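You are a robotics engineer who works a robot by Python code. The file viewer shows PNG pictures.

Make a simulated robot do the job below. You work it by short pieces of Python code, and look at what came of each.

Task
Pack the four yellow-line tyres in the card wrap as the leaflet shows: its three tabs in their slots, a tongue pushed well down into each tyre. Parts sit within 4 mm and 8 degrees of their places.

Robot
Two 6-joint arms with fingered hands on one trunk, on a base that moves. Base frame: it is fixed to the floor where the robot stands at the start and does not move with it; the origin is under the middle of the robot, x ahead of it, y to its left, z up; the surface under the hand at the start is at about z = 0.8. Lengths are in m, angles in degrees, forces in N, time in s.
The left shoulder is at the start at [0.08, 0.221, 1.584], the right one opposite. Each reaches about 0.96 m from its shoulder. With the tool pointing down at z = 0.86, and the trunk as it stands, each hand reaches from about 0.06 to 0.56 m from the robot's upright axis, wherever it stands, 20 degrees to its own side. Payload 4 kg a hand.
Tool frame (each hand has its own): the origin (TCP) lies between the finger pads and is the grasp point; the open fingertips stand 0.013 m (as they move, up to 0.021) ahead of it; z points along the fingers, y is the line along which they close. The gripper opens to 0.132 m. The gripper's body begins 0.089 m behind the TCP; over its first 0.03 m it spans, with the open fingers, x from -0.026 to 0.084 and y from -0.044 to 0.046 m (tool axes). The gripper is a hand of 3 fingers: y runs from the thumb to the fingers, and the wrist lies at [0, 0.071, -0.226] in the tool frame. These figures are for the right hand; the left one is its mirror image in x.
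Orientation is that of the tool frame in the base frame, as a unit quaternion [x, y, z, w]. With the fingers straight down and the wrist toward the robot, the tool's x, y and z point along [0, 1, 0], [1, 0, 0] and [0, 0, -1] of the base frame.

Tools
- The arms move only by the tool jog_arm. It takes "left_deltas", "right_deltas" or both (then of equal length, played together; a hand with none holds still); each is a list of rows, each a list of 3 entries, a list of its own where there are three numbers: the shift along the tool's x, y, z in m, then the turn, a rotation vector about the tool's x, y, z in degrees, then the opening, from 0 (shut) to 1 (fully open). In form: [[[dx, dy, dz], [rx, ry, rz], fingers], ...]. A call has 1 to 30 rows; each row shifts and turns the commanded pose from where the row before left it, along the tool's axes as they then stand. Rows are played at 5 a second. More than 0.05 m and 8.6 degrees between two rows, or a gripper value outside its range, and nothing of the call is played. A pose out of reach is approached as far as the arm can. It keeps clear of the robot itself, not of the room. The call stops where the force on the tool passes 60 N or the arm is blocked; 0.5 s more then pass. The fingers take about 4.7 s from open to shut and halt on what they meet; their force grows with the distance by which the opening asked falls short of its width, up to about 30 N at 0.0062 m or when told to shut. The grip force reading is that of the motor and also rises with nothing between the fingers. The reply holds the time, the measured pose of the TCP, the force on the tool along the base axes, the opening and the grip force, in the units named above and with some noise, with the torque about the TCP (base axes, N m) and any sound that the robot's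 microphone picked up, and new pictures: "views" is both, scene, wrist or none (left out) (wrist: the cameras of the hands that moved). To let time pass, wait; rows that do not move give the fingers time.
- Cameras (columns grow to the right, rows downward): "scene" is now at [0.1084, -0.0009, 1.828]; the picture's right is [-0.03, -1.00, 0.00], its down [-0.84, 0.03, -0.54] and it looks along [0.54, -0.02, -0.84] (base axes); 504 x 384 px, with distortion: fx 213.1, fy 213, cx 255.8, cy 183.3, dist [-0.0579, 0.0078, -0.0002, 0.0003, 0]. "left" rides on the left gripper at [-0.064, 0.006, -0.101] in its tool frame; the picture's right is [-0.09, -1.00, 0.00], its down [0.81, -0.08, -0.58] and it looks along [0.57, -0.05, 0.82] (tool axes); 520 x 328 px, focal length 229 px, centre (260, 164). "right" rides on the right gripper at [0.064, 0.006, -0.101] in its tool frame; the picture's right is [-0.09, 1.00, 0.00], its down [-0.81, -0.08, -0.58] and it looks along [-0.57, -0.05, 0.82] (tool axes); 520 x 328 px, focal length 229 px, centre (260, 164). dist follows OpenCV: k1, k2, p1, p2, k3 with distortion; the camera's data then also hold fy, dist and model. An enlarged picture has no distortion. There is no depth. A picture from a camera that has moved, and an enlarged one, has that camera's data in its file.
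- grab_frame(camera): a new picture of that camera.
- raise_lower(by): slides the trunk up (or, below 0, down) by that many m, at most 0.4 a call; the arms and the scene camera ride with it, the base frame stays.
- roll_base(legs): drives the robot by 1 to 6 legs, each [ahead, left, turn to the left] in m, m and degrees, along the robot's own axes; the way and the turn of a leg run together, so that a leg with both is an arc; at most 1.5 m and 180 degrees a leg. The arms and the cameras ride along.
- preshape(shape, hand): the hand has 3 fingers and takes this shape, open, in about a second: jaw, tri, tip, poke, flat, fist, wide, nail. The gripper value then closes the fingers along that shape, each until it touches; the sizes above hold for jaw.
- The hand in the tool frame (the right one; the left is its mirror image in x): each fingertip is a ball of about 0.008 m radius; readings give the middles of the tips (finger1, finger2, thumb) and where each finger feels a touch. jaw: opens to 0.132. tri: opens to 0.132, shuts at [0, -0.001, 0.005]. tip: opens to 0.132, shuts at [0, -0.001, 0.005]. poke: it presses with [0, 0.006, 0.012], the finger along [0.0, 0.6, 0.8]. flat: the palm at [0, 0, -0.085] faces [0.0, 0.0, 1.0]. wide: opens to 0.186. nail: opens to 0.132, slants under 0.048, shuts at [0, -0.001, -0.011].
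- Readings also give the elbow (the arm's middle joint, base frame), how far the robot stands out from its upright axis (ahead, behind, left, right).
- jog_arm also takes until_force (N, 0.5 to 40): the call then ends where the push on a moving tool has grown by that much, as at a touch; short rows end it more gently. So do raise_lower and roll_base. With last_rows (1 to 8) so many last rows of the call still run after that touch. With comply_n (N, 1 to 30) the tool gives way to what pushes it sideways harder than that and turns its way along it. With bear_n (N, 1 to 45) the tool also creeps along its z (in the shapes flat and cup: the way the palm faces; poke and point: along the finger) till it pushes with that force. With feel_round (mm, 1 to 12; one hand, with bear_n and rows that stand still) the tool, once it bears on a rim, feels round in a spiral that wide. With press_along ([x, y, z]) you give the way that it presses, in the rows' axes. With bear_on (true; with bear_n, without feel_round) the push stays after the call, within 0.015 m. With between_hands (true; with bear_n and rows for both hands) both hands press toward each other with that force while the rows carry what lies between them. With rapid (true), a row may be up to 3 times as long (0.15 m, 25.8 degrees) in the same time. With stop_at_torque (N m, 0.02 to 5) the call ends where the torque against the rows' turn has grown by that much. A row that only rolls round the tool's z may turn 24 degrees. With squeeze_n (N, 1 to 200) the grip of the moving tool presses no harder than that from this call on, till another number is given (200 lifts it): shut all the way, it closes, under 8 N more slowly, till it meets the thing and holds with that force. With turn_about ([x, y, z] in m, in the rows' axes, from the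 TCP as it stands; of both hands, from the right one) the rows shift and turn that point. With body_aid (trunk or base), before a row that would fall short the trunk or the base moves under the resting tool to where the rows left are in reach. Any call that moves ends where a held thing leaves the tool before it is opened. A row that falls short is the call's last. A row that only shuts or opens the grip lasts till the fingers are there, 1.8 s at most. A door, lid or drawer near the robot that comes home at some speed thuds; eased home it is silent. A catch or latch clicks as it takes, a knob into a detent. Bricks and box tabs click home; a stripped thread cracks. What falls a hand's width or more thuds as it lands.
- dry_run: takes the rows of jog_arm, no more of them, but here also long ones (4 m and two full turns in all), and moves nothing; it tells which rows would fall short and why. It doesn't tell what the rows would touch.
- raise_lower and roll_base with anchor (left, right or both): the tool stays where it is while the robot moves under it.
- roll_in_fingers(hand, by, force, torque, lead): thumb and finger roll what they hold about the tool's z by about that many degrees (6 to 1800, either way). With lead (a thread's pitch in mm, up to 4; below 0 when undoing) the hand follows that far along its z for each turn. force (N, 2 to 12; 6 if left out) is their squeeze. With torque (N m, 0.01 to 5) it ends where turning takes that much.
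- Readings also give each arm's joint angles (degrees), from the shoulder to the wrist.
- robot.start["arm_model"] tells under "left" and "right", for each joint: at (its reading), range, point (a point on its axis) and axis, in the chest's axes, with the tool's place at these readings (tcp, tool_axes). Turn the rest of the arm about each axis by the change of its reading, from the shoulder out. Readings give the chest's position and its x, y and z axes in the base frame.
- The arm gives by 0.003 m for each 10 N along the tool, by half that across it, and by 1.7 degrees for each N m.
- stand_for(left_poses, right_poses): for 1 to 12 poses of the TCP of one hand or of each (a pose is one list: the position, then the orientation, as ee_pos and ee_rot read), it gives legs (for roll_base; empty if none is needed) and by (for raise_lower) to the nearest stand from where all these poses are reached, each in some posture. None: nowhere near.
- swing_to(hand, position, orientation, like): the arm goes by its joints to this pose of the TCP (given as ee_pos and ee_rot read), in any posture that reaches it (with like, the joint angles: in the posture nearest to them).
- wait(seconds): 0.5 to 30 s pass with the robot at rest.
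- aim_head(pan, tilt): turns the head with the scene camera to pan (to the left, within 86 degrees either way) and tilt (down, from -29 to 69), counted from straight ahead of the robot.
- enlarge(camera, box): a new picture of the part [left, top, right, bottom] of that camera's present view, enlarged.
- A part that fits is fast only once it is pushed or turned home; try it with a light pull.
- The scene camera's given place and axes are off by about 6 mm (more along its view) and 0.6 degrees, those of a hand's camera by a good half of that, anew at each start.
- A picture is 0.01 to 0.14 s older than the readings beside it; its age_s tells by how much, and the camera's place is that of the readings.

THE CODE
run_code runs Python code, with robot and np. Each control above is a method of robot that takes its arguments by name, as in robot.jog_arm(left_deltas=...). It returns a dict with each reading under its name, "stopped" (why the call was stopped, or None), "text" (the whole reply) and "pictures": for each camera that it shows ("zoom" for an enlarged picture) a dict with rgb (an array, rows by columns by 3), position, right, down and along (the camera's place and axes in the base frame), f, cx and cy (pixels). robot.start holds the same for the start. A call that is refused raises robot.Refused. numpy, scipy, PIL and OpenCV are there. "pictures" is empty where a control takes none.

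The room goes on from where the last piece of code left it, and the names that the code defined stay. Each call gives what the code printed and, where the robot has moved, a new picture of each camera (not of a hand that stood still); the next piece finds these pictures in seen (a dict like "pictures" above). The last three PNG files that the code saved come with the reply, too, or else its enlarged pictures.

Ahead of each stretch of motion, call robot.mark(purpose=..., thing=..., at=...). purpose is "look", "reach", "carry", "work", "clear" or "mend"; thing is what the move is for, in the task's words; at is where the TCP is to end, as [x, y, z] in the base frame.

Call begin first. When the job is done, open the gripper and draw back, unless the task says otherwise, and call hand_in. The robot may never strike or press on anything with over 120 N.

Request:
begin()

```text
The code runs in /workdir/runs/start0.
time_s: 0.0
left_ee_pos: [0.4428, 0.5929, 0.9851]
left_ee_rot: [0.707, 0.707, -0.002, 0.0]
left_contact_force: [0.4, 0.1, 0.5]
left_ft_torque: [-0.02, 0.03, 0.01]
left_finger_gap: 0.1318
left_gripper_force: 0.1
left_shape: jaw
left_fingertips: [[-0.0108, 0.0739, 0.0048], [0.0123, 0.0744, 0.0055], [-0.0002, -0.0755, 0.004]]
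left_joint angles: [40.9, 32.2, 0.0, 51.8, -27.3, -113.7, -45.3]
left_elbow: [0.2537, 0.372, 1.288]
right_ee_pos: [0.611, -0.2991, 0.9859]
right_ee_rot: [0.707, 0.707, -0.001, -0.001]
right_contact_force: [0.2, -0.3, 0.5]
right_ft_torque: [0.02, -0.01, 0.03]
right_finger_gap: 0.1319
right_gripper_force: 0.0
right_shape: jaw
right_fingertips: [[0.0118, 0.0738, 0.0045], [-0.0119, 0.0738, 0.0054], [-0.0003, -0.0758, 0.0047]]
right_joint angles: [7.5, 42.2, 0.0, 34.1, -5.4, -115.9, -8.1]
right_elbow: [0.3566, -0.2591, 1.3325]
trunk travel left (down, up): [-0.836, 0.004]
robot x, y, heading: [0.0005, 0.0013, -0.1]
stands out: [0.741, 0.29, 0.649, 0.343]
chest position: [0.0046, 0.0012, 1.5828]
chest axes: [[1.0, 0.0, -0.0032], [0.0, 1.0, -0.0008], [0.0032, 0.0008, 1.0]]
head pan, tilt: [-1.8, 57.4]
at 0 s; pictures: scene, right, left
```

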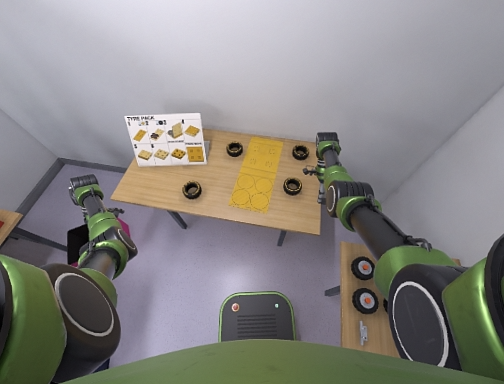

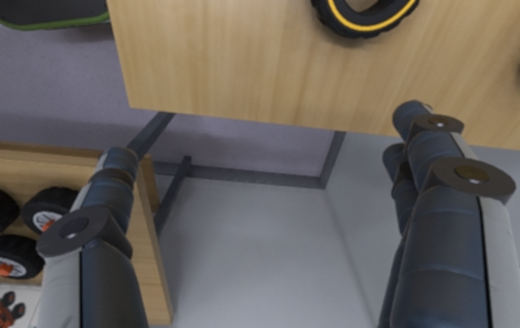

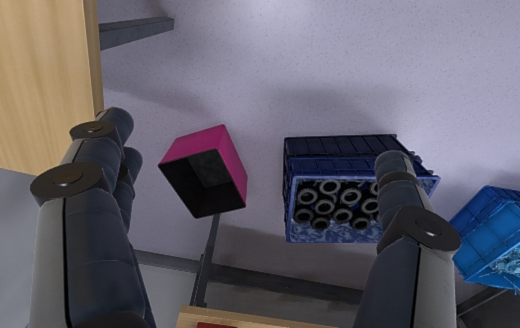

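```python
from PIL import Image
import cv2
def save(p,name):
    Image.fromarray(np.asarray(p['rgb']).astype(np.uint8)).save(name)
print(robot.start.keys())
r=robot.enlarge(camera='scene',box=[120,105,210,172]); p=r['pictures']['zoom']; print(p['rgb'].shape, {k:v for k,v in p.items() if k!='rgb'}); save(p,'leaf.png')
r=robot.enlarge(camera='scene',box=[210,125,320,215]); p=r['pictures']['zoom']; print(p['rgb'].shape, {k:v for k,v in p.items() if k!='rgb'}); save(p,'card.png')
print(r['text'])
```

```text
dict_keys(['stopped', 'text', 'time_s', 'left_ee_pos', 'left_ee_rot', 'left_contact_force', 'left_ft_torque', 'left_finger_gap', 'left_gripper_force', 'left_shape', 'left_fingertips', 'left_joint angles', 'left_elbow', 'right_ee_pos', 'right_ee_rot', 'right_contact_force', 'right_ft_torque', 'right_finger_gap', 'right_gripper_force', 'right_shape', 'right_fingertips', 'right_joint angles', 'right_elbow', 'trunk travel left (down, up)', 'robot x, y, heading', 'stands out', 'chest position', 'chest axes', 'head pan, tilt', 'pictures', 'arm_model'])
(383, 504, 3) {'position': array([ 1.084e-01, -9.000e-04,  1.828e+00]), 'right': array([-3.200e-02, -9.995e-01,  9.000e-04]), 'down': array([-0.8437,  0.0265, -0.5362]), 'along': array([ 0.5359, -0.0179, -0.8441]), 'f': 1140.3, 'cx': 749.8, 'cy': 437.7, 'age_s': 0.118}
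(383, 504, 3) {'position': array([ 1.084e-01, -9.000e-04,  1.828e+00]), 'right': array([-3.200e-02, -9.995e-01,  9.000e-04]), 'down': array([-0.8437,  0.0265, -0.5362]), 'along': array([ 0.5359, -0.0179, -0.8441]), 'f': 898.5, 'cx': 212.6, 'cy': 247.9, 'age_s': 0.118}
4.22 times; it has an f, cx and cy of its own
at 0 s; pictures: leaf.png, card.png
```

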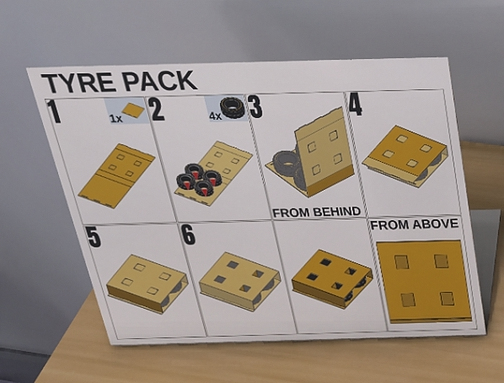

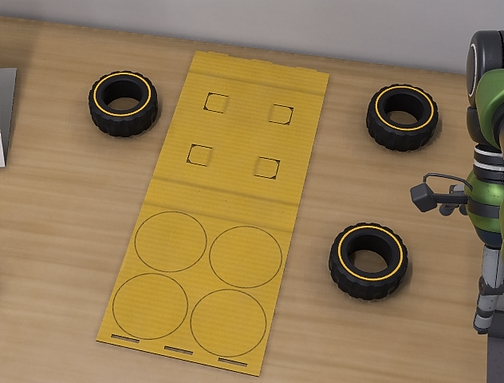

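```python
def zoom(cam,box,name=None,up=1):
    r=robot.enlarge(camera=cam,box=box); p=r['pictures']['zoom']
    if name:
        im=Image.fromarray(np.asarray(p['rgb']).astype(np.uint8))
        if up!=1: im=im.resize((int(im.width*up),int(im.height*up)),Image.LANCZOS)
        im.save(name)
    return p
zoom('scene',[128,118,168,146],'l1.png',2)
zoom('scene',[164,117,204,145],'l2.png',2)
zoom('scene',[132,141,172,169],'l3.png',2)
```

```text
at 0 s; pictures: l1.png, l2.png, l3.png
```

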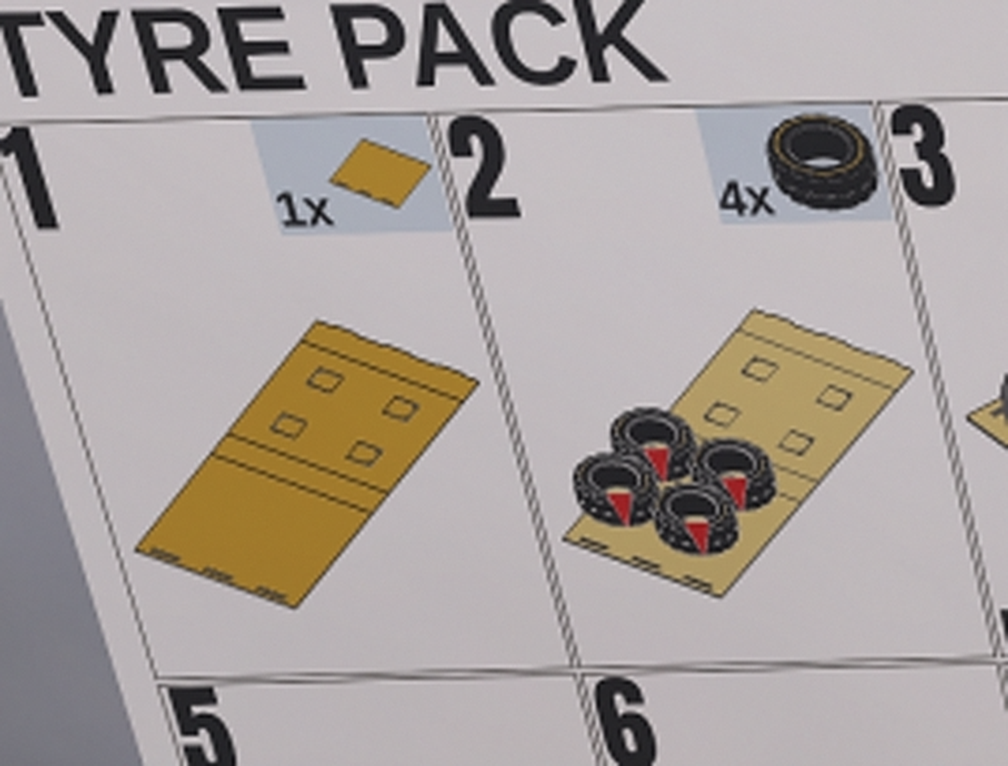

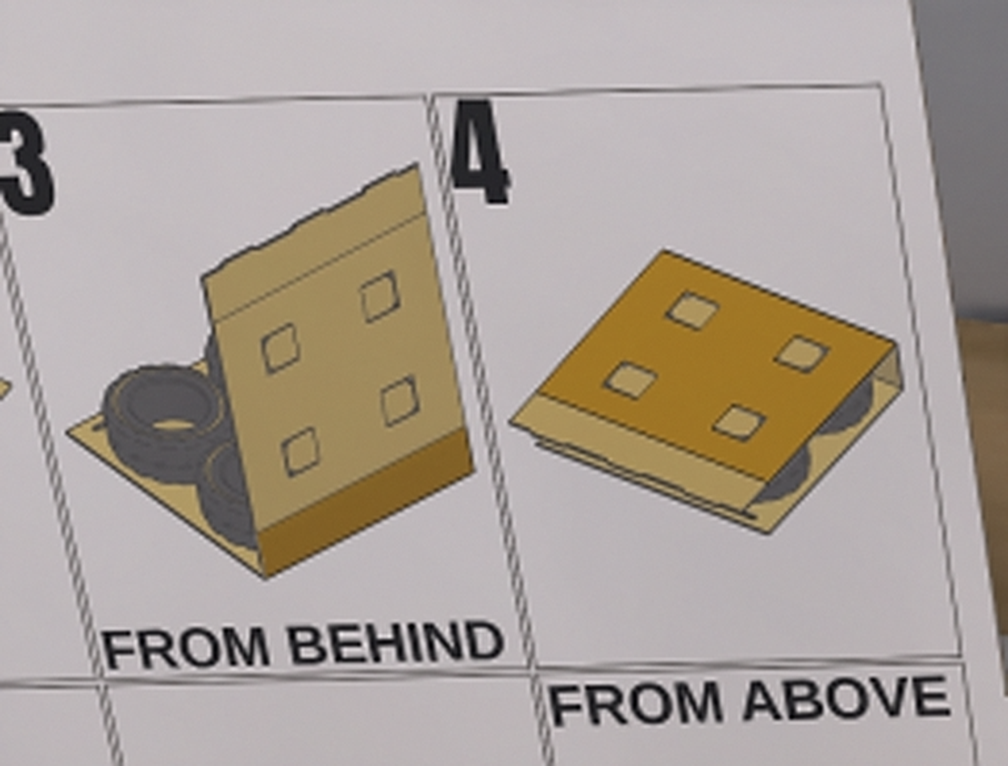

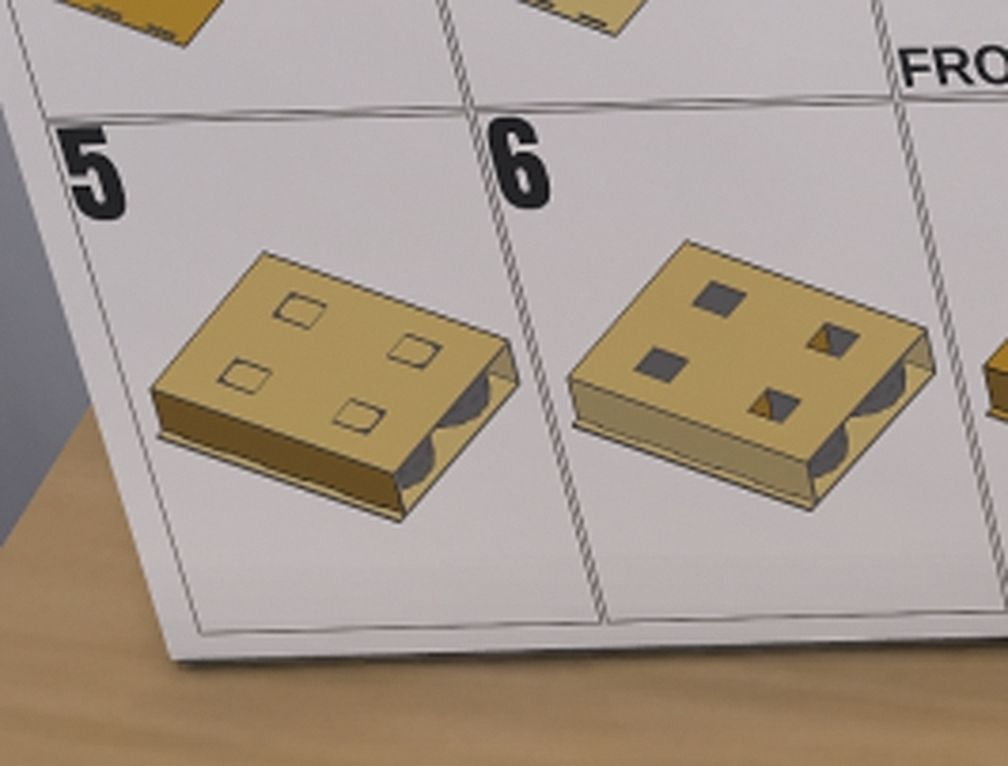

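```python
zoom('scene',[168,140,208,168],'l4.png',2)
pA=zoom('scene',[232,132,292,178],'c1.png',2)
pB=zoom('scene',[222,168,282,214],'c2.png',2)
```

```text
at 0 s; pictures: l4.png, c1.png, c2.png
```

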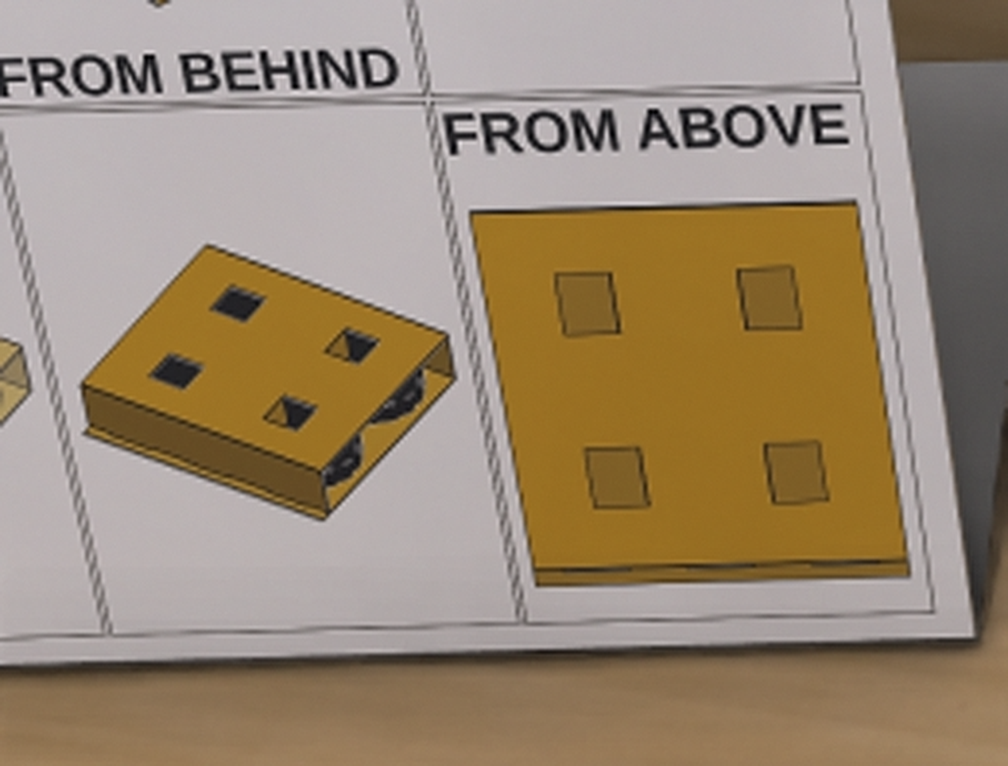

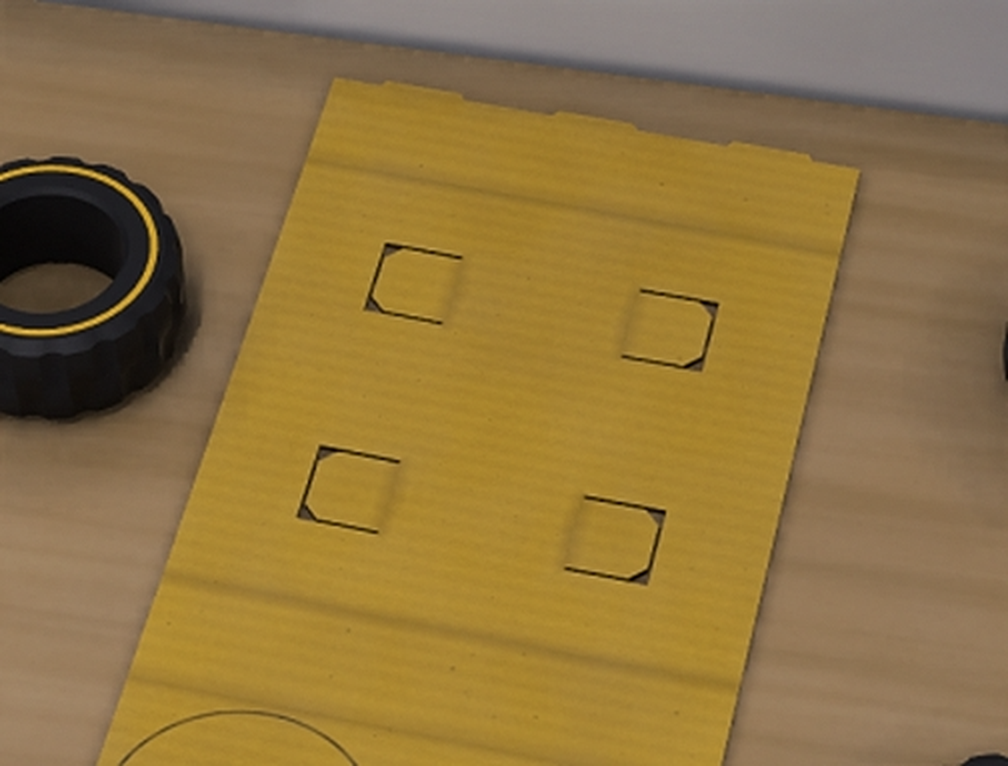

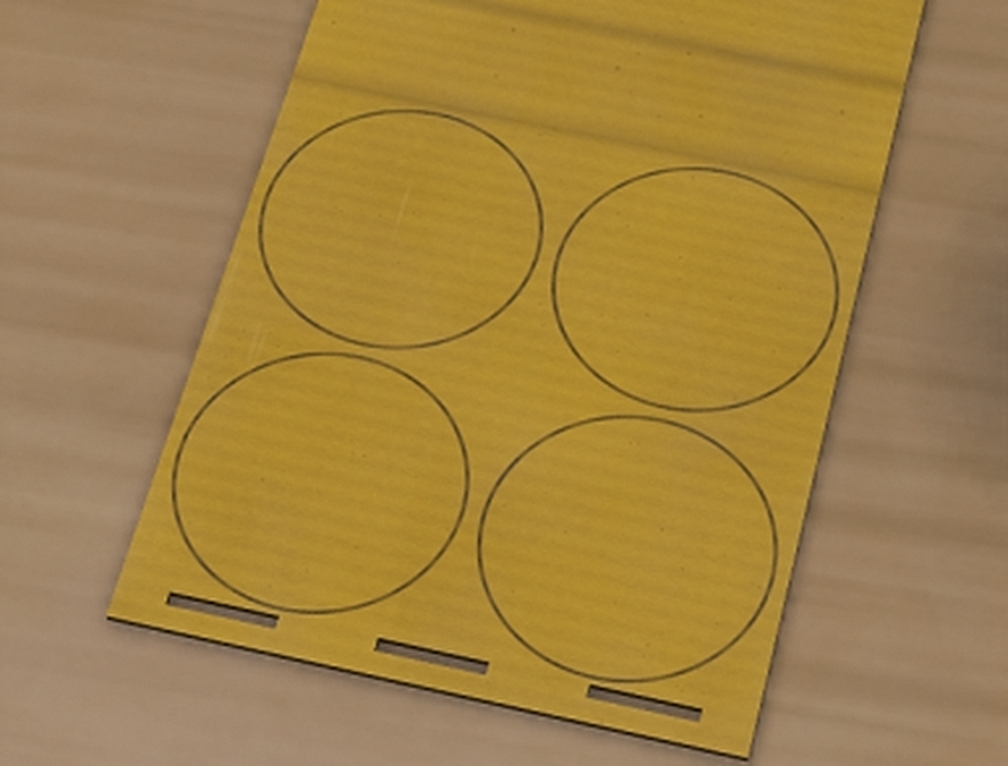

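```python
from scipy.spatial.transform import Rotation as Rot
np.set_printoptions(precision=4,suppress=True,linewidth=160)
def ray(p,u,v):
    x=(u-p['cx'])/p['f']; y=(v-p['cy'])/p.get('fy',p['f'])
    if p.get('dist') is not None:
        K=np.array([[p['f'],0,p['cx']],[0,p.get('fy',p['f']),p['cy']],[0,0,1]])
        x,y=cv2.undistortPoints(np.array([[[u,v]]],float),K,np.array(p['dist']))[0,0]
    d=np.array(p['along'])+x*np.array(p['right'])+y*np.array(p['down'])
    return np.array(p['position']),d/np.linalg.norm(d)
def hit(p,u,v,z):
    o,d=ray(p,u,v); return o+d*(z-o[2])/d[2]
def proj(p,X):
    X=np.atleast_2d(X)-np.array(p['position'])
    x=X@np.array(p['right']);y=X@np.array(p['down']);z=X@np.array(p['along'])
    x=x/z;y=y/z
    if p.get('dist') is not None:
        k1,k2,p1,p2,k3=p['dist']; r2=x*x+y*y; s=1+k1*r2+k2*r2**2+k3*r2**3
        x,y=x*s+2*p1*x*y+p2*(r2+2*x*x), y*s+p1*(r2+2*y*y)+2*p2*x*y
    return np.c_[p['cx']+p['f']*x,p['cy']+p.get('fy',p['f'])*y]
def tri(rays):
    A=np.zeros((3,3));b=np.zeros(3)
    for o,d in rays:
        M=np.eye(3)-np.outer(d,d);A+=M;b+=M@o
    X=np.linalg.solve(A,b)
    return X,[np.linalg.norm((np.eye(3)-np.outer(d,d))@(X-o)) for o,d in rays]
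S=robot.start['pictures']
for k in S: print(k,{a:b for a,b in S[k].items() if a!='rgb'})
for n,(u,v) in dict(FL=(107,616),FR=(749,757),c1L=(295,75),c1R=(880,190),c2R=(905,90),ring1=(401,229),ring2=(695,289),ring3=(321,482),ring4=(628,548),s1=(223,610),s2=(432,656),s3=(645,703)).items():
    print(n,hit(pB,u/2,v/2,0.8))
for n,(u,v) in dict(BL=(333,79),BR=(860,170),c3L=(308,160),c3R=(840,252),c2L=(165,577),c2R=(738,688),c1L=(130,678),t1=(414,283),t2=(670,329),t3=(348,489),t4=(615,540),tab=(595,116)).items():
    print(n,hit(pA,u/2,v/2,0.8))
print(robot.start['arm_model'])
pC=zoom('scene',[275,170,345,245],'s1.png',2)
pR=zoom('right',[90,0,440,220],'r1.png',2)
pD=zoom('scene',[100,150,220,240],'s2.png',2)
```

```text
scene {'position': array([ 0.1084, -0.0009,  1.828 ]), 'right': array([-0.032 , -0.9995,  0.0009]), 'down': array([-0.8437,  0.0265, -0.5362]), 'along': array([ 0.5359, -0.0179, -0.8441]), 'f': 213.1, 'cx': 255.8, 'cy': 183.3, 'fy': 213.0, 'dist': array([-0.0579,  0.0078, -0.0002,  0.0003,  0.    ]), 'model': 'radial', 'age_s': 0.118}
right {'position': array([ 0.6155, -0.2345,  1.0877]), 'right': array([ 0.9958, -0.0921, -0.0022]), 'down': array([-0.0739, -0.8136,  0.5767]), 'along': array([-0.055 , -0.5741, -0.8169]), 'f': 229.0, 'cx': 260.0, 'cy': 164.0, 'age_s': 0.124}
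left {'position': array([0.4486, 0.5292, 1.0879]), 'right': array([-0.9957, -0.0928,  0.0011]), 'down': array([-0.0754,  0.8148,  0.5748]), 'along': array([-0.0542,  0.5722, -0.8183]), 'f': 229.0, 'cx': 260.0, 'cy': 164.0, 'age_s': 0.125}
FL [0.627  0.1302 0.8   ]
FR [ 0.571  -0.0743  0.8   ]
c1L [0.8394 0.0714 0.8   ]
c1R [ 0.7839 -0.1328  0.8   ]
c2R [ 0.8261 -0.145   0.8   ]
ring1 [0.773  0.0342 0.8   ]
ring2 [ 0.7454 -0.0662  0.8   ]
ring3 [0.6742 0.0613 0.8   ]
ring4 [ 0.6464 -0.0392  0.8   ]
s1 [0.628  0.0928 0.8   ]
s2 [0.6094 0.0254 0.8   ]
s3 [ 0.5907 -0.0423  0.8   ]
BL [ 1.1295 -0.0074  0.8   ]
BR [ 1.0737 -0.2137  0.8   ]
c3L [1.0858 0.0034 0.8   ]
c3R [ 1.0312 -0.2016  0.8   ]
c2L [0.8824 0.059  0.8   ]
c2R [ 0.8268 -0.145   0.8   ]
c1L [0.8379 0.0713 0.8   ]
t1 [ 1.0205 -0.0362  0.8   ]
t2 [ 0.9943 -0.133   0.8   ]
t3 [ 0.9209 -0.0084  0.8   ]
t4 [ 0.8942 -0.1055  0.8   ]
tab [ 1.106  -0.1112  0.8   ]
{'left': {'at': [40.9, 32.2, 0.0, 51.8, -27.26, -113.69, -45.3], 'range': [[-107.0, 107.0], [-66.0, 124.0], [0.0, 0.0], [2.0, 147.0], [-164.0, 164.0], [-115.0, 115.0], [-172.0, 172.0]], 'point': [[0.0747, 0.2195, 0.1042], [0.075, 0.2196, 0.0005], [0.1206, 0.2589, -0.0945], [0.2513, 0.3717, -0.2959], [0.3307, 0.4404, -0.3448], [0.5056, 0.5918, -0.3684], [0.4609, 0.5918, -0.4223]], 'axis': [[-0.0032, -0.0008, 1.0], [0.6547, -0.7559, 0.0015], [0.0, 0.0, 0.0], [0.6547, -0.7559, 0.0015], [-0.7521, -0.6512, 0.1017], [0.5472, -0.7029, -0.4543], [0.6386, -0.0002, 0.7695]], 'slides': [False, False, False, False, False, False, False], 'tcp': [0.4361, 0.5919, -0.5944], 'tool_axes': [[-0.0003, 1.0, 0.0006], [1.0, 0.0003, 0.0054], [0.0054, 0.0006, -1.0]]}, 'right': {'at': [7.52, 42.25, 0.0, 34.06, -5.35, -115.86, -8.13], 'range': [[-107.0, 107.0], [-66.0, 124.0], [0.0, 0.0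], [2.0, 147.0], [-164.0, 164.0], [-115.0, 115.0], [-172.0, 172.0]], 'point': [[0.0747, -0.2221, 0.1038], [0.075, -0.2221, 0.0002], [0.1502, -0.2319, -0.0828], [0.3536, -0.2586, -0.251], [0.4503, -0.2713, -0.3135], [0.6745, -0.3008, -0.3679], [0.6298, -0.3008, -0.4217]], 'axis': [[0.0032, 0.0008, -1.0], [-0.1309, -0.9914, -0.0012], [0.0, 0.0, 0.0], [-0.1309, -0.9914, -0.0012], [0.964, -0.127, -0.2338], [-0.1088, -0.99, 0.0896], [-0.6389, 0.0006, -0.7693]], 'slides': [False, False, False, False, False, False, False], 'tcp': [0.6049, -0.3006, -0.5938], 'tool_axes': [[0.0, 1.0, 0.0008], [1.0, 0.0, 0.005], [0.005, 0.0008, -1.0]]}}
at 0 s; pictures: s1.png, r1.png, s2.png
```

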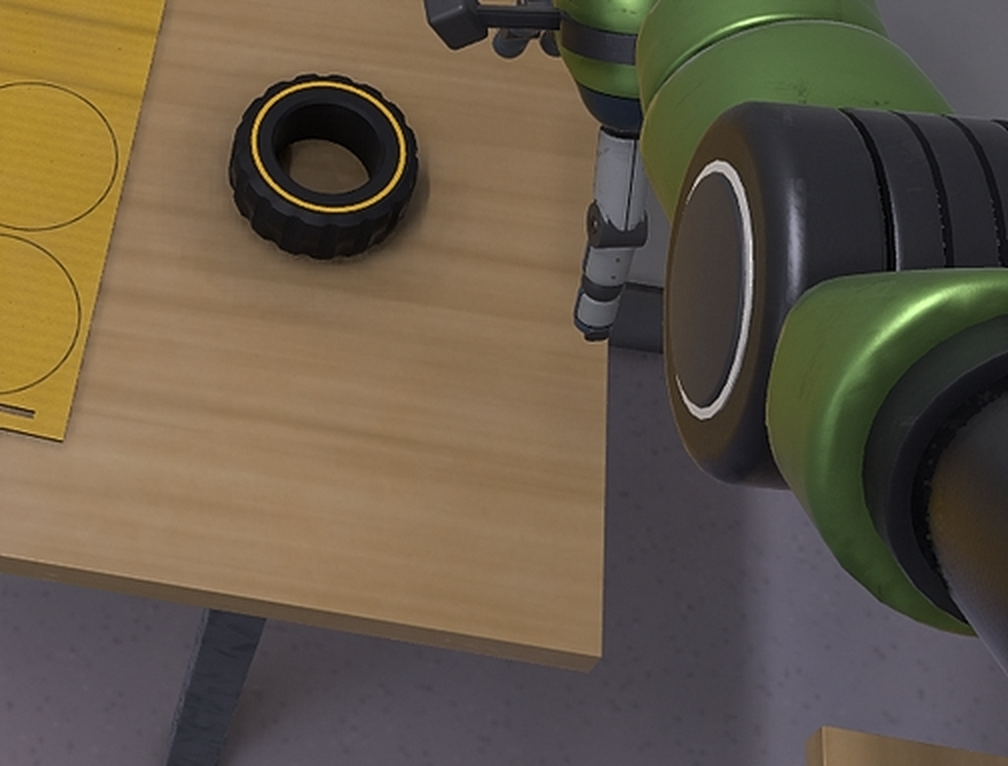

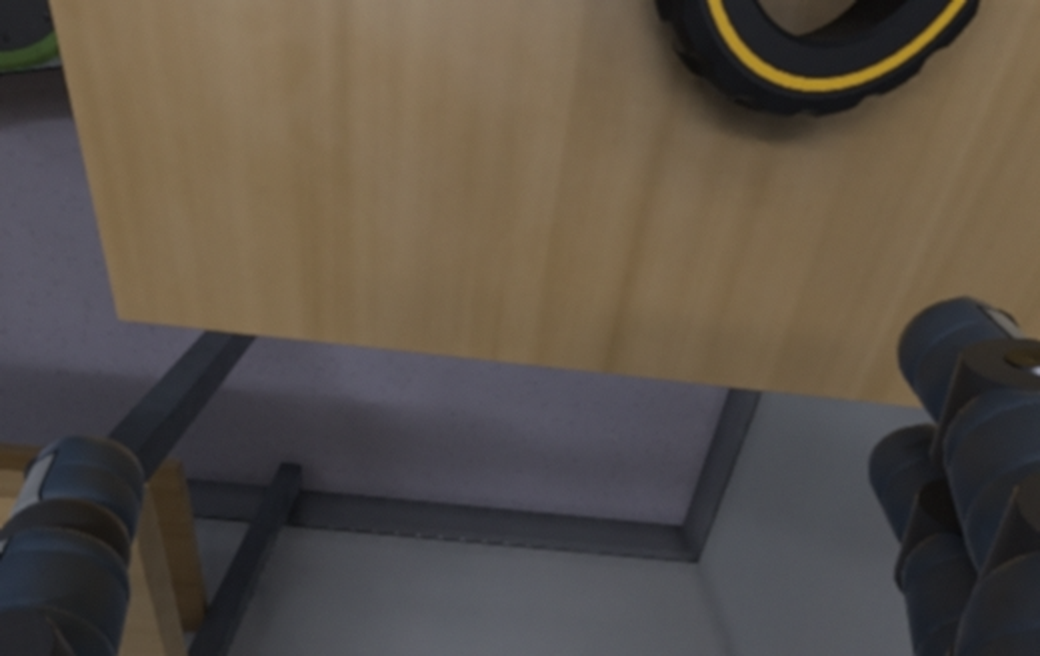

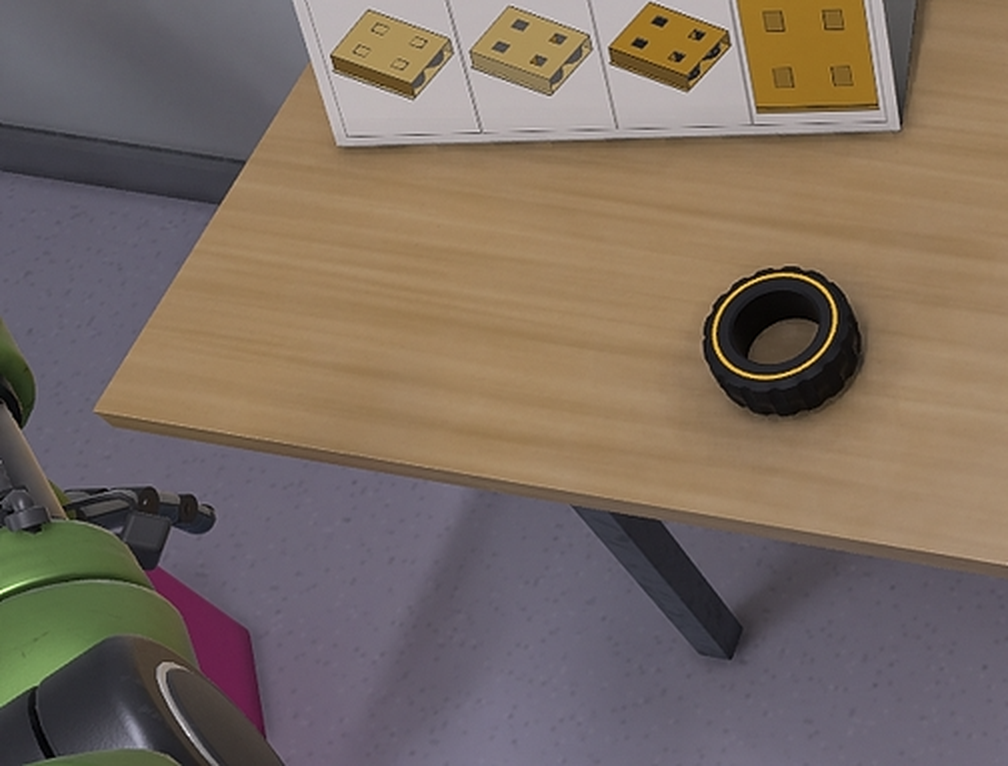

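```python
print(tri([ray(pC,601.5/2,657/2),ray(pR,118/2,320/2)]))
print(hit(pC,601.5/2,657/2,.8),hit(pR,118/2,320/2,.8),hit(pD,94/2,410/2,.8))
def yellow_pts(p,thr=60):
    a=np.asarray(p['rgb']).astype(float)
    m=((a[...,0]+a[...,1])/2-a[...,2]>thr+35)
    return m
# tyres
boxes={'RN':[277,172,313,200],'RF':[283,139,319,167],'LF':[217,136,253,164],'LN':[174,176,210,204]}
T0={k:zoom('scene',b) for k,b in boxes.items()}
im=np.vstack([np.hstack([T0['LF']['rgb'],T0['RF']['rgb']]),np.hstack([T0['LN']['rgb'],T0['RN']['rgb']])])
Image.fromarray(im).save('t.png')
pE=zoom('scene',[90,90,400,350],'s3.png',2)
```

```text
(array([ 0.4423, -0.3275,  0.813 ]), [np.float64(0.0006914939479362274), np.float64(0.0006914939479361335)])
[ 0.4466 -0.3324  0.8   ] [ 0.4342 -0.3311  0.8   ] [0.6858 0.7971 0.8   ]
at 0 s; pictures: t.png, s3.png
```

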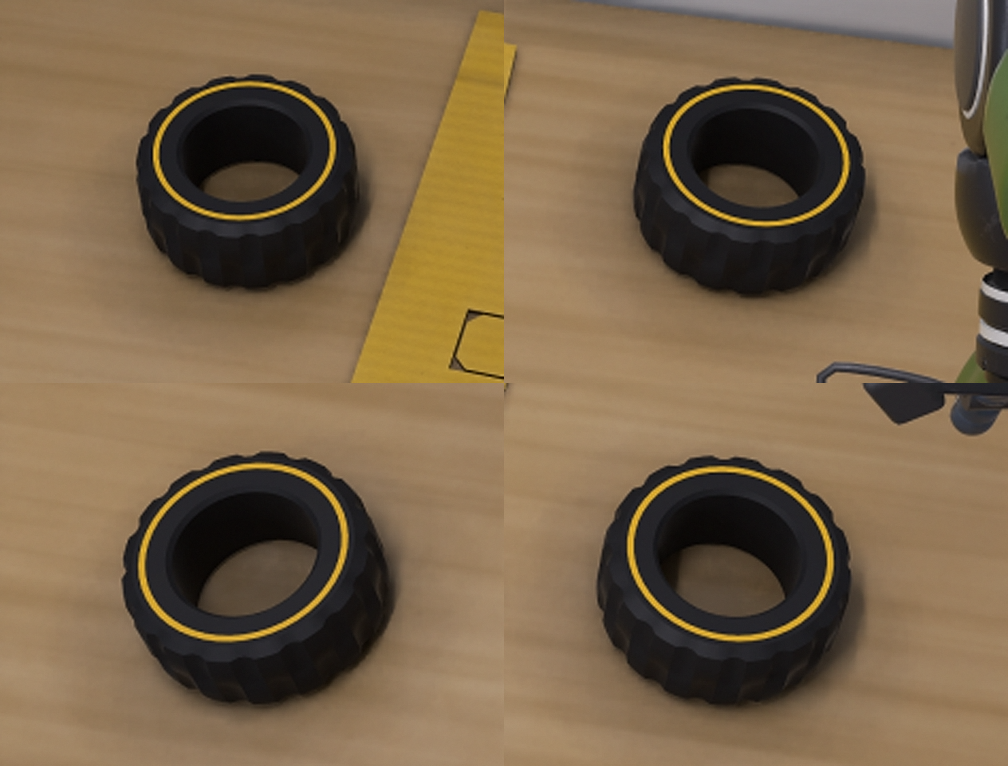

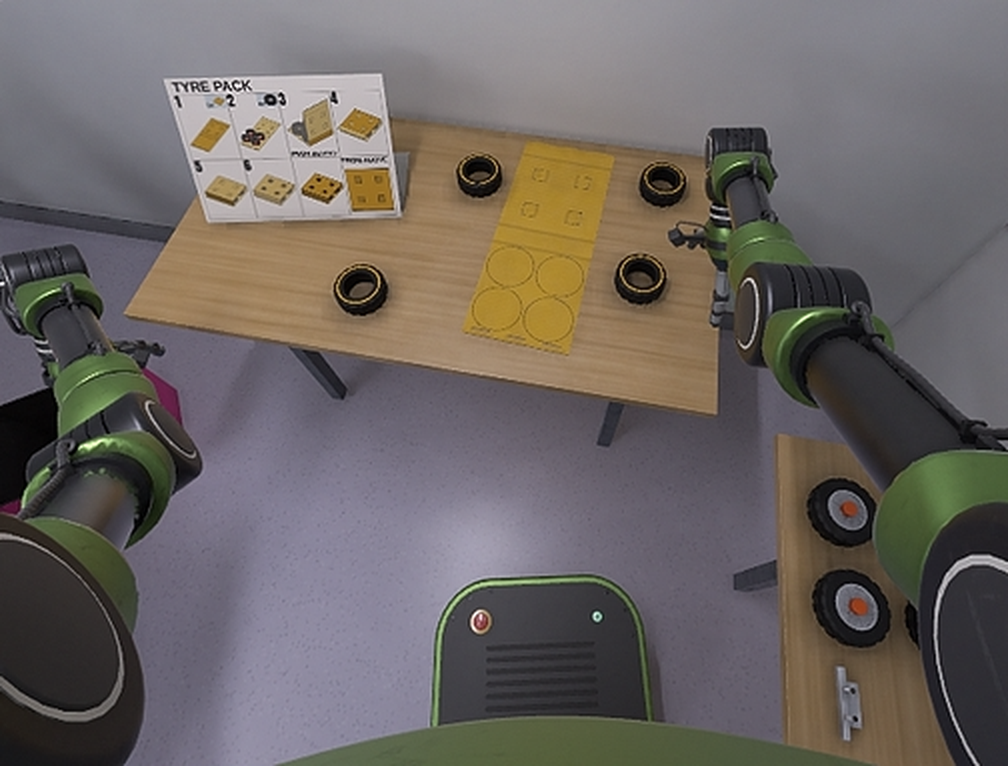

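```python
from scipy.optimize import least_squares
from scipy import ndimage as ndi
def hits(p,uv,z):
    uv=np.asarray(uv,float)
    x=(uv[:,0]-p['cx'])/p['f']; y=(uv[:,1]-p['cy'])/p.get('fy',p['f'])
    d=np.array(p['along'])[None]+x[:,None]*np.array(p['right'])+y[:,None]*np.array(p['down'])
    o=np.array(p['position']); return o+d*((z-o[2])/d[:,2])[:,None]
def fitc(P):
    A=np.c_[2*P[:,:2],np.ones(len(P))]; s=np.linalg.lstsq(A,(P[:,:2]**2).sum(1),rcond=None)[0]
    r=np.sqrt(s[2]+s[0]**2+s[1]**2); return s[:2],r,np.std(np.linalg.norm(P[:,:2]-s[:2],axis=1))
def ring_px(p,k=15):
    a=np.asarray(p['rgb']).astype(float)
    yl=(a[...,0]-a[...,2])
    op=ndi.grey_opening(yl,size=(k,k))
    m=(yl-op>60)&(op<18)
    lab,n=ndi.label(m,np.ones((3,3)))
    out=[np.argwhere(lab==i+1)[:,::-1] for i in range(n)]
    return sorted([o for o in out if len(o)>80],key=lambda o:-len(o))
for k,p in T0.items():
    o=ring_px(p); print(k,[len(i) for i in o],fitc(hits(p,o[0],0.845)))
# room
print('wall corner',hit(pR,683/2,524/2,0),hit(pR,727/2,390/2,0),hit(pR,190/2,482/2,0))
print('wall left',hit(pD,0,172/2,0),hit(pD,218/2,204/2,0))
print('table far',hit(pA,40/2,2/2,.805),hit(pA,1000/2,122/2,.805))
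print('feet',hit(pE,605/2,445/2,0),hit(pE,340/2,397/2,0),hit(pE,735/2,582/2,0))
print('side table',hit(pE,777/2,435/2,.8),hit(pE,785/2,750/2,.8),tri([ray(pC,823/2,727/2),ray(pR,178/2,464/2)]))
print('leaflet',hit(pD,338/2,146/2,.805),hit(pD,900/2,130/2,.805),hit(pE,409/2,152/2,.805))
print('base',hit(pE,540/2,575/2,.3),hit(pE,432/2,700/2,.3),hit(pE,650/2,700/2,.3))
AM=robot.start['arm_model']
JI=[0,1,3,4,5,6]
def rodr(a,t):
    K=np.array([[0,-a[2],a[1]],[a[2],0,-a[0]],[-a[1],a[0],0]]);return np.eye(3)+np.sin(t)*K+(1-np.cos(t))*K@K
def fk(h,q):
    m=AM[h];R=np.eye(3);t=np.zeros(3);pts=[]
    for k,j in enumerate(JI):
        a=np.array(m['axis'][j]);a=a/np.linalg.norm(a);p=np.array(m['point'][j])
        pts.append(R@p+t)
        Rj=rodr(a,np.radians(q[k]-m['at'][j]))
        t=t+R@(p-Rj@p);R=R@Rj
    return R@np.array(m['tcp'])+t,R@np.array(m['tool_axes']).T,pts
def ik(h,P,R,q0=None,tries=8):
    m=AM[h];lo=np.array([m['range'][j][0] for j in JI]);hi=np.array([m['range'][j][1] for j in JI])
    if q0 is None:q0=np.array([m['at'][j] for j in JI])
    def f(q):
        p,r,_=fk(h,q);return np.r_[p-P,0.2*Rot.from_matrix(r@R.T).as_rotvec()]
    best=None;rs=np.random.RandomState(0)
    for i in range(tries):
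        s=least_squares(f,np.clip(q0+(rs.randn(6)*[15,15,20,70,40,90] if i else 0),lo+.01,hi-.01),bounds=(lo,hi),x_scale=50,max_nfev=60)
        e=np.linalg.norm(s.fun)
        if best is None or e<best[1]-1e-4:best=(s.x,e)
        if e<5e-4:break
    return best
print(fk('right',[AM['right']['at'][j] for j in JI]))
```

```text
RN [4202] (array([ 0.7195, -0.225 ]), np.float64(0.040306955716409396), np.float64(0.0009276584108978608))
RF [3190] (array([ 0.963 , -0.3049]), np.float64(0.040437965376698214), np.float64(0.0009740468862634668))
LF [3034] (array([1.002 , 0.1015]), np.float64(0.040299897604562804), np.float64(0.0009609300995649706))
LN [4275] (array([0.7118, 0.3285]), np.float64(0.040119518694466214), np.float64(0.0009147719799177452))
wall corner [ 0.8937 -1.1223  0.    ] [ 0.954  -0.8238  0.    ] [-0.068  -0.9305  0.    ]
wall left [1.4988 1.6645 0.    ] [1.4376 1.3612 0.    ]
table far [1.1712 0.1105 0.805 ] [ 1.0929 -0.2707  0.805 ]
feet [ 0.6232 -0.2261  0.    ] [0.8044 0.6146 0.    ] [ 0.2373 -0.5483  0.    ]
side table [ 0.4057 -0.4306  0.8   ] [-0.0228 -0.334   0.8   ] (array([ 0.4141, -0.4345,  0.7722]), [np.float64(0.009257490143116495), np.float64(0.00925749014311665)])
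leaflet [0.9029 0.688  0.805 ] [0.9048 0.2702 0.805 ] [1.0966 0.2702 0.805 ]
base [ 0.2448 -0.0113  0.3   ] [0.0184 0.223  0.3   ] [ 0.0037 -0.234   0.3   ]
(array([ 0.6049, -0.3006, -0.5938]), array([[ 0.    ,  1.    ,  0.005 ],
       [ 1.    ,  0.    ,  0.0008],
       [ 0.0008,  0.005 , -1.    ]]), [array([ 0.0747, -0.2221,  0.1038]), array([ 0.075 , -0.2221,  0.0002]), array([ 0.3536, -0.2586, -0.251 ]), array([ 0.4503, -0.2713, -0.3135]), array([ 0.6745, -0.3008, -0.3679]), array([ 0.6298, -0.3008, -0.4217])])
at 0 s; pictures: none, as the robot has not moved
```

```python
import time
def Rz(a): return Rot.from_euler('z',a,degrees=True).as_matrix()
def Rx(a): return Rot.from_euler('x',a,degrees=True).as_matrix()
def Ry(a): return Rot.from_euler('y',a,degrees=True).as_matrix()
R0=np.array([[0,1,0],[1,0,0],[0,0,-1.]])
def Rd(yaw): return Rz(yaw)@R0
O0=np.array([0.599,0.028,0]);H0=-15.3
for n,x in dict(RN=[.7195,-.225],RF=[.963,-.305],LF=[1.002,.1015],LN=[.7118,.3285],leaf=[.905,.27],leaf2=[1.097,.27],wall=[1.171,.11],wall2=[1.093,-.27],edge=[.4466,-.332],edge2=[.686,.797]).items():
    print(n,(Rz(-H0)@(np.r_[x,0]-O0))[:2])
keys=[('RF',[.44,-.225,.83],Rd(140)),('RFup',[.44,-.225,.95],Rd(140)),('RN',[.183,-.21,.83],Rd(140)),('ringF',[.166,-.052,.83],Rd(140)),('ringN',[.064,-.052,.83],Rd(140)),('ringNup',[.064,-.052,.95],Rd(140)),
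('nail',[.42,-.1,.81],Rx(15)@Rd(90)),('under',[.42,-.07,.84],Rx(65)@Rd(90)),('over',[.22,-.07,1.0],Rx(65)@Rd(90)),('down',[.05,-.07,.86],Rx(65)@Rd(90)),('front',[-.0,0,.82],Rd(90)),('front2',[-.04,0,.9],Ry(-20)@Rd(90))]
t=time.time()
for su in (-.30,-.38):
  for cz in (1.58,1.45,1.33):
    print(su,cz)
    for n,P,R in keys:
        q,e=ik('right',np.array(P)-[su,0,cz],R,q0=np.array([10,20,50,20,-50,-120.]),tries=3)
        print('  ',n,np.round(q),round(e,4))
print(time.time()-t)
```

```text
RN [ 0.183  -0.2122]
RF [ 0.439  -0.2251]
LF [0.3693 0.1772]
LN [0.0295 0.3196]
leaf [0.2313 0.3142]
leaf2 [0.4165 0.3648]
wall [0.5301 0.23  ]
wall2 [ 0.5551 -0.1571]
edge [-0.052  -0.3875]
edge2 [-0.119   0.7647]
-0.3 1.58
   RF [ -3.  41.  12. -62. -26. -85.] 0.0724
   RFup [  -4.   50.   12.  -45.  -38. -106.] 0.01
   RN [  -9.    2.   69.  -40.  -49. -110.] 0.0
   ringF [-33.   9.  60. -44. -63. -89.] 0.0
   ringN [-43.  -5.  75. -42. -71. -83.] 0.0
   ringNup [-43. -10. 101. -40. -87. -97.] 0.0
   nail [-11.  42.  12. -33. -49. -55.] 0.0999
   under [ -2.  40.  12.  20. -40. -93.] 0.1075
   over [  3.  10.  76.  25. -88. -94.] 0.0
   down [   5.   -8.   72.   27.  -69. -106.] 0.0
   front [ -53.    4.   64.  -23. -101.  -35.] 0.0
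   front2 [ -70.   -9.   90.  -30. -113.  -17.] 0.0
-0.3 1.45
   RF [  -4.   51.   12.  -44.  -40. -108.] 0.0057
   RFup [  -4.   39.   55.  -29.  -67. -131.] 0.0
   RN [  -9.   -4.   97.  -32.  -68. -125.] 0.0
   ringF [ -33.    3.   90.  -38.  -81. -105.] 0.0
   ringN [-43. -10. 103. -40. -88. -98.] 0.0
   ringNup [ -43.   -7.  121.  -41. -103. -111.] 0.0
   nail [-11.  51.  12. -27. -64. -65.] 0.0371
   under [  1.  48.  12.  25. -56. -99.] 0.0456
   over [   3.   11.   97.   26. -108.  -85.] 0.0
   down [  5. -16. 102.  25. -89. -96.] 0.0
   front [ -51.   -5.   96.  -27. -115.  -47.] 0.0238
   front2 [ -66.  -19.  118.  -35. -115.  -31.] 0.0466
-0.3 1.33
   RF [  -4.   39.   55.  -29.  -67. -131.] 0.0
   RFup [  -4.   42.   70.  -27.  -82. -140.] 0.0
   RN [  -9.   -1.  115.  -29.  -85. -136.] 0.0
   ringF [ -33.    5.  108.  -38.  -97. -117.] 0.0
   ringN [ -43.   -7.  121.  -41. -103. -111.] 0.0
   ringNup [ -43.   -1.  135.  -46. -115. -126.] 0.0146
   nail [-12.  55.  24. -25. -85. -75.] 0.0
   under [   2.   57.   12.   26.  -71. -101.] 0.0028
   over [   4.   13.  111.   33. -115.  -76.] 0.0294
   down [   5.  -16.  122.   26. -107.  -87.] 0.0
   front [ -49.  -13.  120.  -29. -115.  -57.] 0.0762
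   front2 [ -63.  -23.  138.  -39. -115.  -44.] 0.0877
-0.38 1.58
   RF [ -2.  44.  12. -67. -23. -81.] 0.126
   RFup [  -3.   52.   12.  -49.  -31. -101.] 0.0636
   RN [  -8.   16.   49.  -42.  -45. -107.] 0.0
   ringF [-27.  24.  37. -47. -54. -86.] 0.0
   ringN [-35.   5.  64. -43. -65. -88.] 0.0
   ringNup [ -34.   -0.   91.  -39.  -81. -103.] 0.0
   nail [-10.  44.  12. -35. -45. -53.] 0.1505
   under [ -3.  43.  12.  14. -37. -84.] 0.1548
   over [  2.  25.  54.  25. -82. -97.] 0.0
   down [   4.    5.   58.   27.  -67. -105.] 0.0
   front [-44.  14.  50. -28. -94. -41.] 0.0
   front2 [ -58.   -3.   84.  -36. -106.  -28.] 0.0
-0.38 1.45
   RF [  -3.   52.   12.  -48.  -32. -103.] 0.0593
   RFup [  -3.   62.   12.  -37.  -46. -117.] 0.017
   RN [  -8.    9.   83.  -31.  -65. -126.] 0.0
   ringF [ -27.   14.   76.  -38.  -75. -107.] 0.0
   ringN [ -34.   -0.   93.  -39.  -82. -104.] 0.0
   ringNup [ -34.    2.  111.  -39.  -98. -116.] 0.0
   nail [-10.  53.  12. -29. -57. -63.] 0.0875
   under [ -1.  51.  12.  21. -50. -92.] 0.0933
   over [   2.   23.   79.   26. -103.  -87.] 0.0
   down [  4.  -4.  91.  25. -89. -94.] 0.0
   front [ -44.    6.   84.  -31. -115.  -54.] 0.0062
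   front2 [ -56.   -9.  110.  -41. -115.  -43.] 0.0255
-0.38 1.33
   RF [  -3.   62.   12.  -37.  -46. -117.] 0.017
   RFup [  -4.   62.   33.  -29.  -66. -131.] 0.0
   RN [  -8.   10.  101.  -29.  -83. -136.] 0.0
   ringF [ -27.   15.   94.  -36.  -91. -119.] 0.0
   ringN [ -34.    2.  111.  -39.  -98. -116.] 0.0
   ringNup [ -34.   10.  123.  -42. -114. -130.] 0.0
   nail [-10.  62.  12. -26. -71. -70.] 0.0472
   under [  1.  59.  12.  23. -64. -94.] 0.0512
   over [   3.   27.   92.   30. -115.  -79.] 0.0122
   down [   4.   -3.  110.   26. -107.  -86.] 0.0
   front [ -42.   -2.  109.  -35. -115.  -67.] 0.0622
   front2 [ -54.  -12.  130.  -46. -115.  -57.] 0.0672
3.919174909591675
at 0 s; pictures: none, as the robot has not moved
```

```python
from scipy.spatial.transform import Slerp
ST=dict(robot.start)
def upd(r,show=True):
    global ST
    ST.update({k:v for k,v in r.items() if k not in('pictures',)})
    if r.get('stopped'): print('STOPPED:',r['stopped'])
    return r
def pose(h): return np.array(ST[h+'_ee_pos'],float),Rot.from_quat(ST[h+'_ee_rot']).as_matrix()
GR={'left':1.0,'right':1.0}
def dense(p0,R0_,g0,wps,blend=0.03,n=60):
    # polyline through way points (p,R,g), corners rounded
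    P=[np.array(p0,float)];Q=[R0_];G=[g0]
    for w in wps:
        P.append(np.array(w[0],float));Q.append(Q[-1] if len(w)<2 or w[1] is None else w[1]);G.append(G[-1] if len(w)<3 or w[2] is None else w[2])
    P=np.array(P);Qr=Rot.from_matrix(np.array(Q))
    L=np.array([max(np.linalg.norm(P[i+1]-P[i]),np.degrees((Qr[i].inv()*Qr[i+1]).magnitude())*0.005,1e-5) for i in range(len(P)-1)])
    s=np.r_[0,np.cumsum(L)];sl=Slerp(s,Qr)
    def f(t):
        x=float(np.clip(t,0,1))*s[-1];b=min(blend,x,s[-1]-x);xs=np.clip(x+np.linspace(-b,b,15),0,s[-1])
        return np.array([np.interp(xs,s,P[:,k]).mean() for k in range(3)]),sl(xs).mean().as_matrix(),float(np.interp(x,s,G))
    return f,s[-1]
def ease(n,ramp=3):
    w=np.array([min(1,(i+1)/(ramp+.0001),(n-i)/(ramp+.0001)) for i in range(n)]);return np.cumsum(w)/w.sum(),w.sum()
def rows_of(p,R,seq):
    rows=[]
    for p1,R1,g in seq:
        rows.append([[float(x) for x in R.T@(p1-p)],[float(x) for x in Rot.from_matrix(R.T@R1).as_rotvec(degrees=True)],float(np.clip(g,0,1))]);p,R=p1,R1
    return rows
def plan(step=0.035,blend=0.03,ramp=3,nmin=1,**hw):
    F={h:dense(*pose(h),GR[h],w,blend) for h,w in hw.items()}
    L=max(v[1] for v in F.values());n=nmin
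    while ease(n,ramp)[1]*step<L:n+=1
    ts=ease(n,ramp)[0]
    return {h:[F[h][0](t) for t in ts] for h in F}
def chest(): return np.array(ST['chest position']),np.array(ST['chest axes']).T
def check(pl,every=3):
    c,C=chest()
    for h,seq in pl.items():
        q=np.array([ST[h+'_joint angles'][j] for j in JI])
        for i,(p,R,g) in enumerate(seq):
            q,e=ik(h,C.T@(p-c),C.T@R,q,1)
            if i%every==0 or i==len(seq)-1 or e>.003: print(h,i,p,np.round(q),round(e,4))
def args(pl): return {h+'_deltas':rows_of(*pose(h),s) for h,s in pl.items()}
def dry(pl): print(robot.dry_run(**args(pl))['text'])
def brief(r,hs):
    for h in hs:
        print(h,'pos',np.array(r[h+'_ee_pos']),'F',r[h+'_contact_force'],'T',r[h+'_ft_torque'],'gap',r[h+'_finger_gap'],'gf',r[h+'_gripper_force'],'q',r[h+'_joint angles'])
    known=set(robot.start.keys())
    for l in r['text'].split('\n'):
        if l.split(':')[0] not in known: print('  >',l)
def run(pl,**kw):
    r=upd(robot.jog_arm(**args(pl),**kw))
    for h in pl: GR[h]=pl[h][-1][2]
    brief(r,pl.keys());return r
pl=plan(step=0.04,right=[([0.66,-0.27,1.03],Rd(70)),([0.725,-0.225,1.135],Rd(140))],left=[([0.56,0.40,1.04],Rd(-60)),([0.655,0.18,1.135],Rd(-140))],blend=0.15)
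print(len(pl['left']));check(pl);dry(pl)
```

```text
20
right 0 [ 0.6128 -0.298   0.9875] [   7.   45.   30.   -7. -114.  -10.] 0.0
right 3 [ 0.6273 -0.2894  1.0006] [   4.   45.   32.  -18. -112.  -29.] 0.0
right 6 [ 0.6438 -0.2796  1.0158] [   1.   42.   39.  -30. -108.  -50.] 0.0
right 9 [ 0.6618 -0.2682  1.037 ] [  -2.   39.   48.  -38. -102.  -71.] 0.0
right 12 [ 0.6818 -0.2549  1.0655] [ -4.  37.  57. -40. -93. -92.] 0.0
right 15 [ 0.7033 -0.24    1.1   ] [  -4.   36.   65.  -37.  -84. -114.] 0.0
right 18 [ 0.7226 -0.2267  1.1311] [  -4.   36.   69.  -29.  -77. -134.] 0.0
right 19 [ 0.725 -0.225  1.135] [  -4.   36.   69.  -27.  -76. -137.] 0.0
left 0 [0.4479 0.5846 0.9875] [  39.   32.   52.  -28. -113.  -47.] 0.0
left 3 [0.4884 0.5179 1.0064] [  30.   27.   64.  -34. -114.  -61.] 0.0
left 6 [0.5319 0.4441 1.0285] [  19.   24.   72.  -39. -110.  -75.] 0.0
left 9 [0.569  0.3743 1.0529] [  10.   22.   79.  -41. -105.  -89.] 0.0
left 12 [0.5996 0.3083 1.0796] [   2.   22.   83.  -40.  -99. -104.] 0.0
left 15 [0.6273 0.2442 1.1073] [  -4.   23.   87.  -37.  -92. -119.] 0.0
left 18 [0.6519 0.1871 1.1319] [  -9.   26.   87.  -30.  -86. -134.] 0.0
left 19 [0.655 0.18  1.135] [  -9.   26.   87.  -29.  -85. -135.] 0.0
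every row is in reach
left fingertips at the last pose, as now bent (base frame): [[0.589, 0.141, 1.13], [0.604, 0.123, 1.13], [0.71, 0.228, 1.132]]
right fingertips at the last pose, as now bent (base frame): [[0.659, -0.187, 1.132], [0.674, -0.169, 1.132], [0.78, -0.274, 1.133]]
at 0 s; pictures: scene
```

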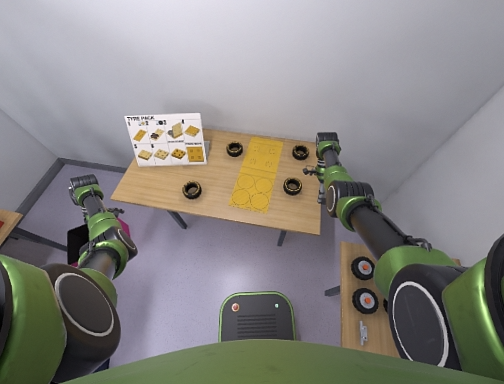

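```python
robot.mark(purpose='reach',thing='the two far yellow-line tyres',at=[0.963,-0.305,0.83])
r=run(pl)
r=upd(robot.roll_base(legs=[[0.2835,0.148,-15.2]]));print(r['text'])
```

```text
right pos [ 0.7227 -0.2254  1.1356] F [0.5, 0.7, 0.1] T [-0.02, 0.0, 0.0] gap 0.1319 gf 0.1 q [-4.1, 35.3, 0.0, 71.9, -27.5, -77.5, -137.2]
left pos [0.652  0.1787 1.1361] F [0.5, -0.1, 0.6] T [0.0, -0.02, 0.0] gap 0.1318 gf 0.0 q [-9.8, 25.0, 0.0, 88.8, -29.8, -85.6, -135.6]
  > left joints allow a turn about the tool's z of: [30.0, -60.0]
  > right joints allow a turn about the tool's z of: [80.0, -30.0]
time_s: 8.3
left_ee_pos: [0.9795, 0.1154, 1.1357]
left_ee_rot: [0.843, -0.538, -0.001, -0.002]
left_contact_force: [0.0, -0.9, -0.6]
left_ft_torque: [0.0, -0.04, 0.01]
left_finger_gap: 0.1318
left_gripper_force: 0.1
left_shape: jaw
left_fingertips: [[-0.0108, 0.0739, 0.0048], [0.0123, 0.0744, 0.0055], [-0.0002, -0.0755, 0.004]]
left_joint angles: [-9.7, 25.1, 0.0, 88.7, -29.8, -85.6, -135.7]
left_elbow: [0.6091, 0.222, 1.2603]
right_ee_pos: [0.9392, -0.2948, 1.1359]
right_ee_rot: [-0.3, 0.954, 0.0, 0.0]
right_contact_force: [0.2, -0.2, -0.3]
right_ft_torque: [0.04, -0.05, 0.01]
right_finger_gap: 0.1319
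right_gripper_force: 0.1
right_shape: jaw
right_fingertips: [[0.0118, 0.0738, 0.0045], [-0.0119, 0.0738, 0.0054], [-0.0003, -0.0758, 0.0047]]
right_joint angles: [-4.1, 35.2, 0.0, 72.1, -27.4, -77.4, -137.1]
right_elbow: [0.5637, -0.1685, 1.2995]
trunk travel left (down, up): [-0.836, 0.004]
robot x, y, heading: [0.3, 0.1116, -15.1]
stands out: [0.796, 0.29, 0.304, 0.297]
chest position: [0.3076, 0.1101, 1.5826]
chest axes: [[0.9655, -0.2605, -0.0045], [0.2605, 0.9655, -0.0002], [0.0044, -0.001, 1.0]]
head pan, tilt: [-1.8, 57.4]
at 8 s; pictures: scene, right, left
```

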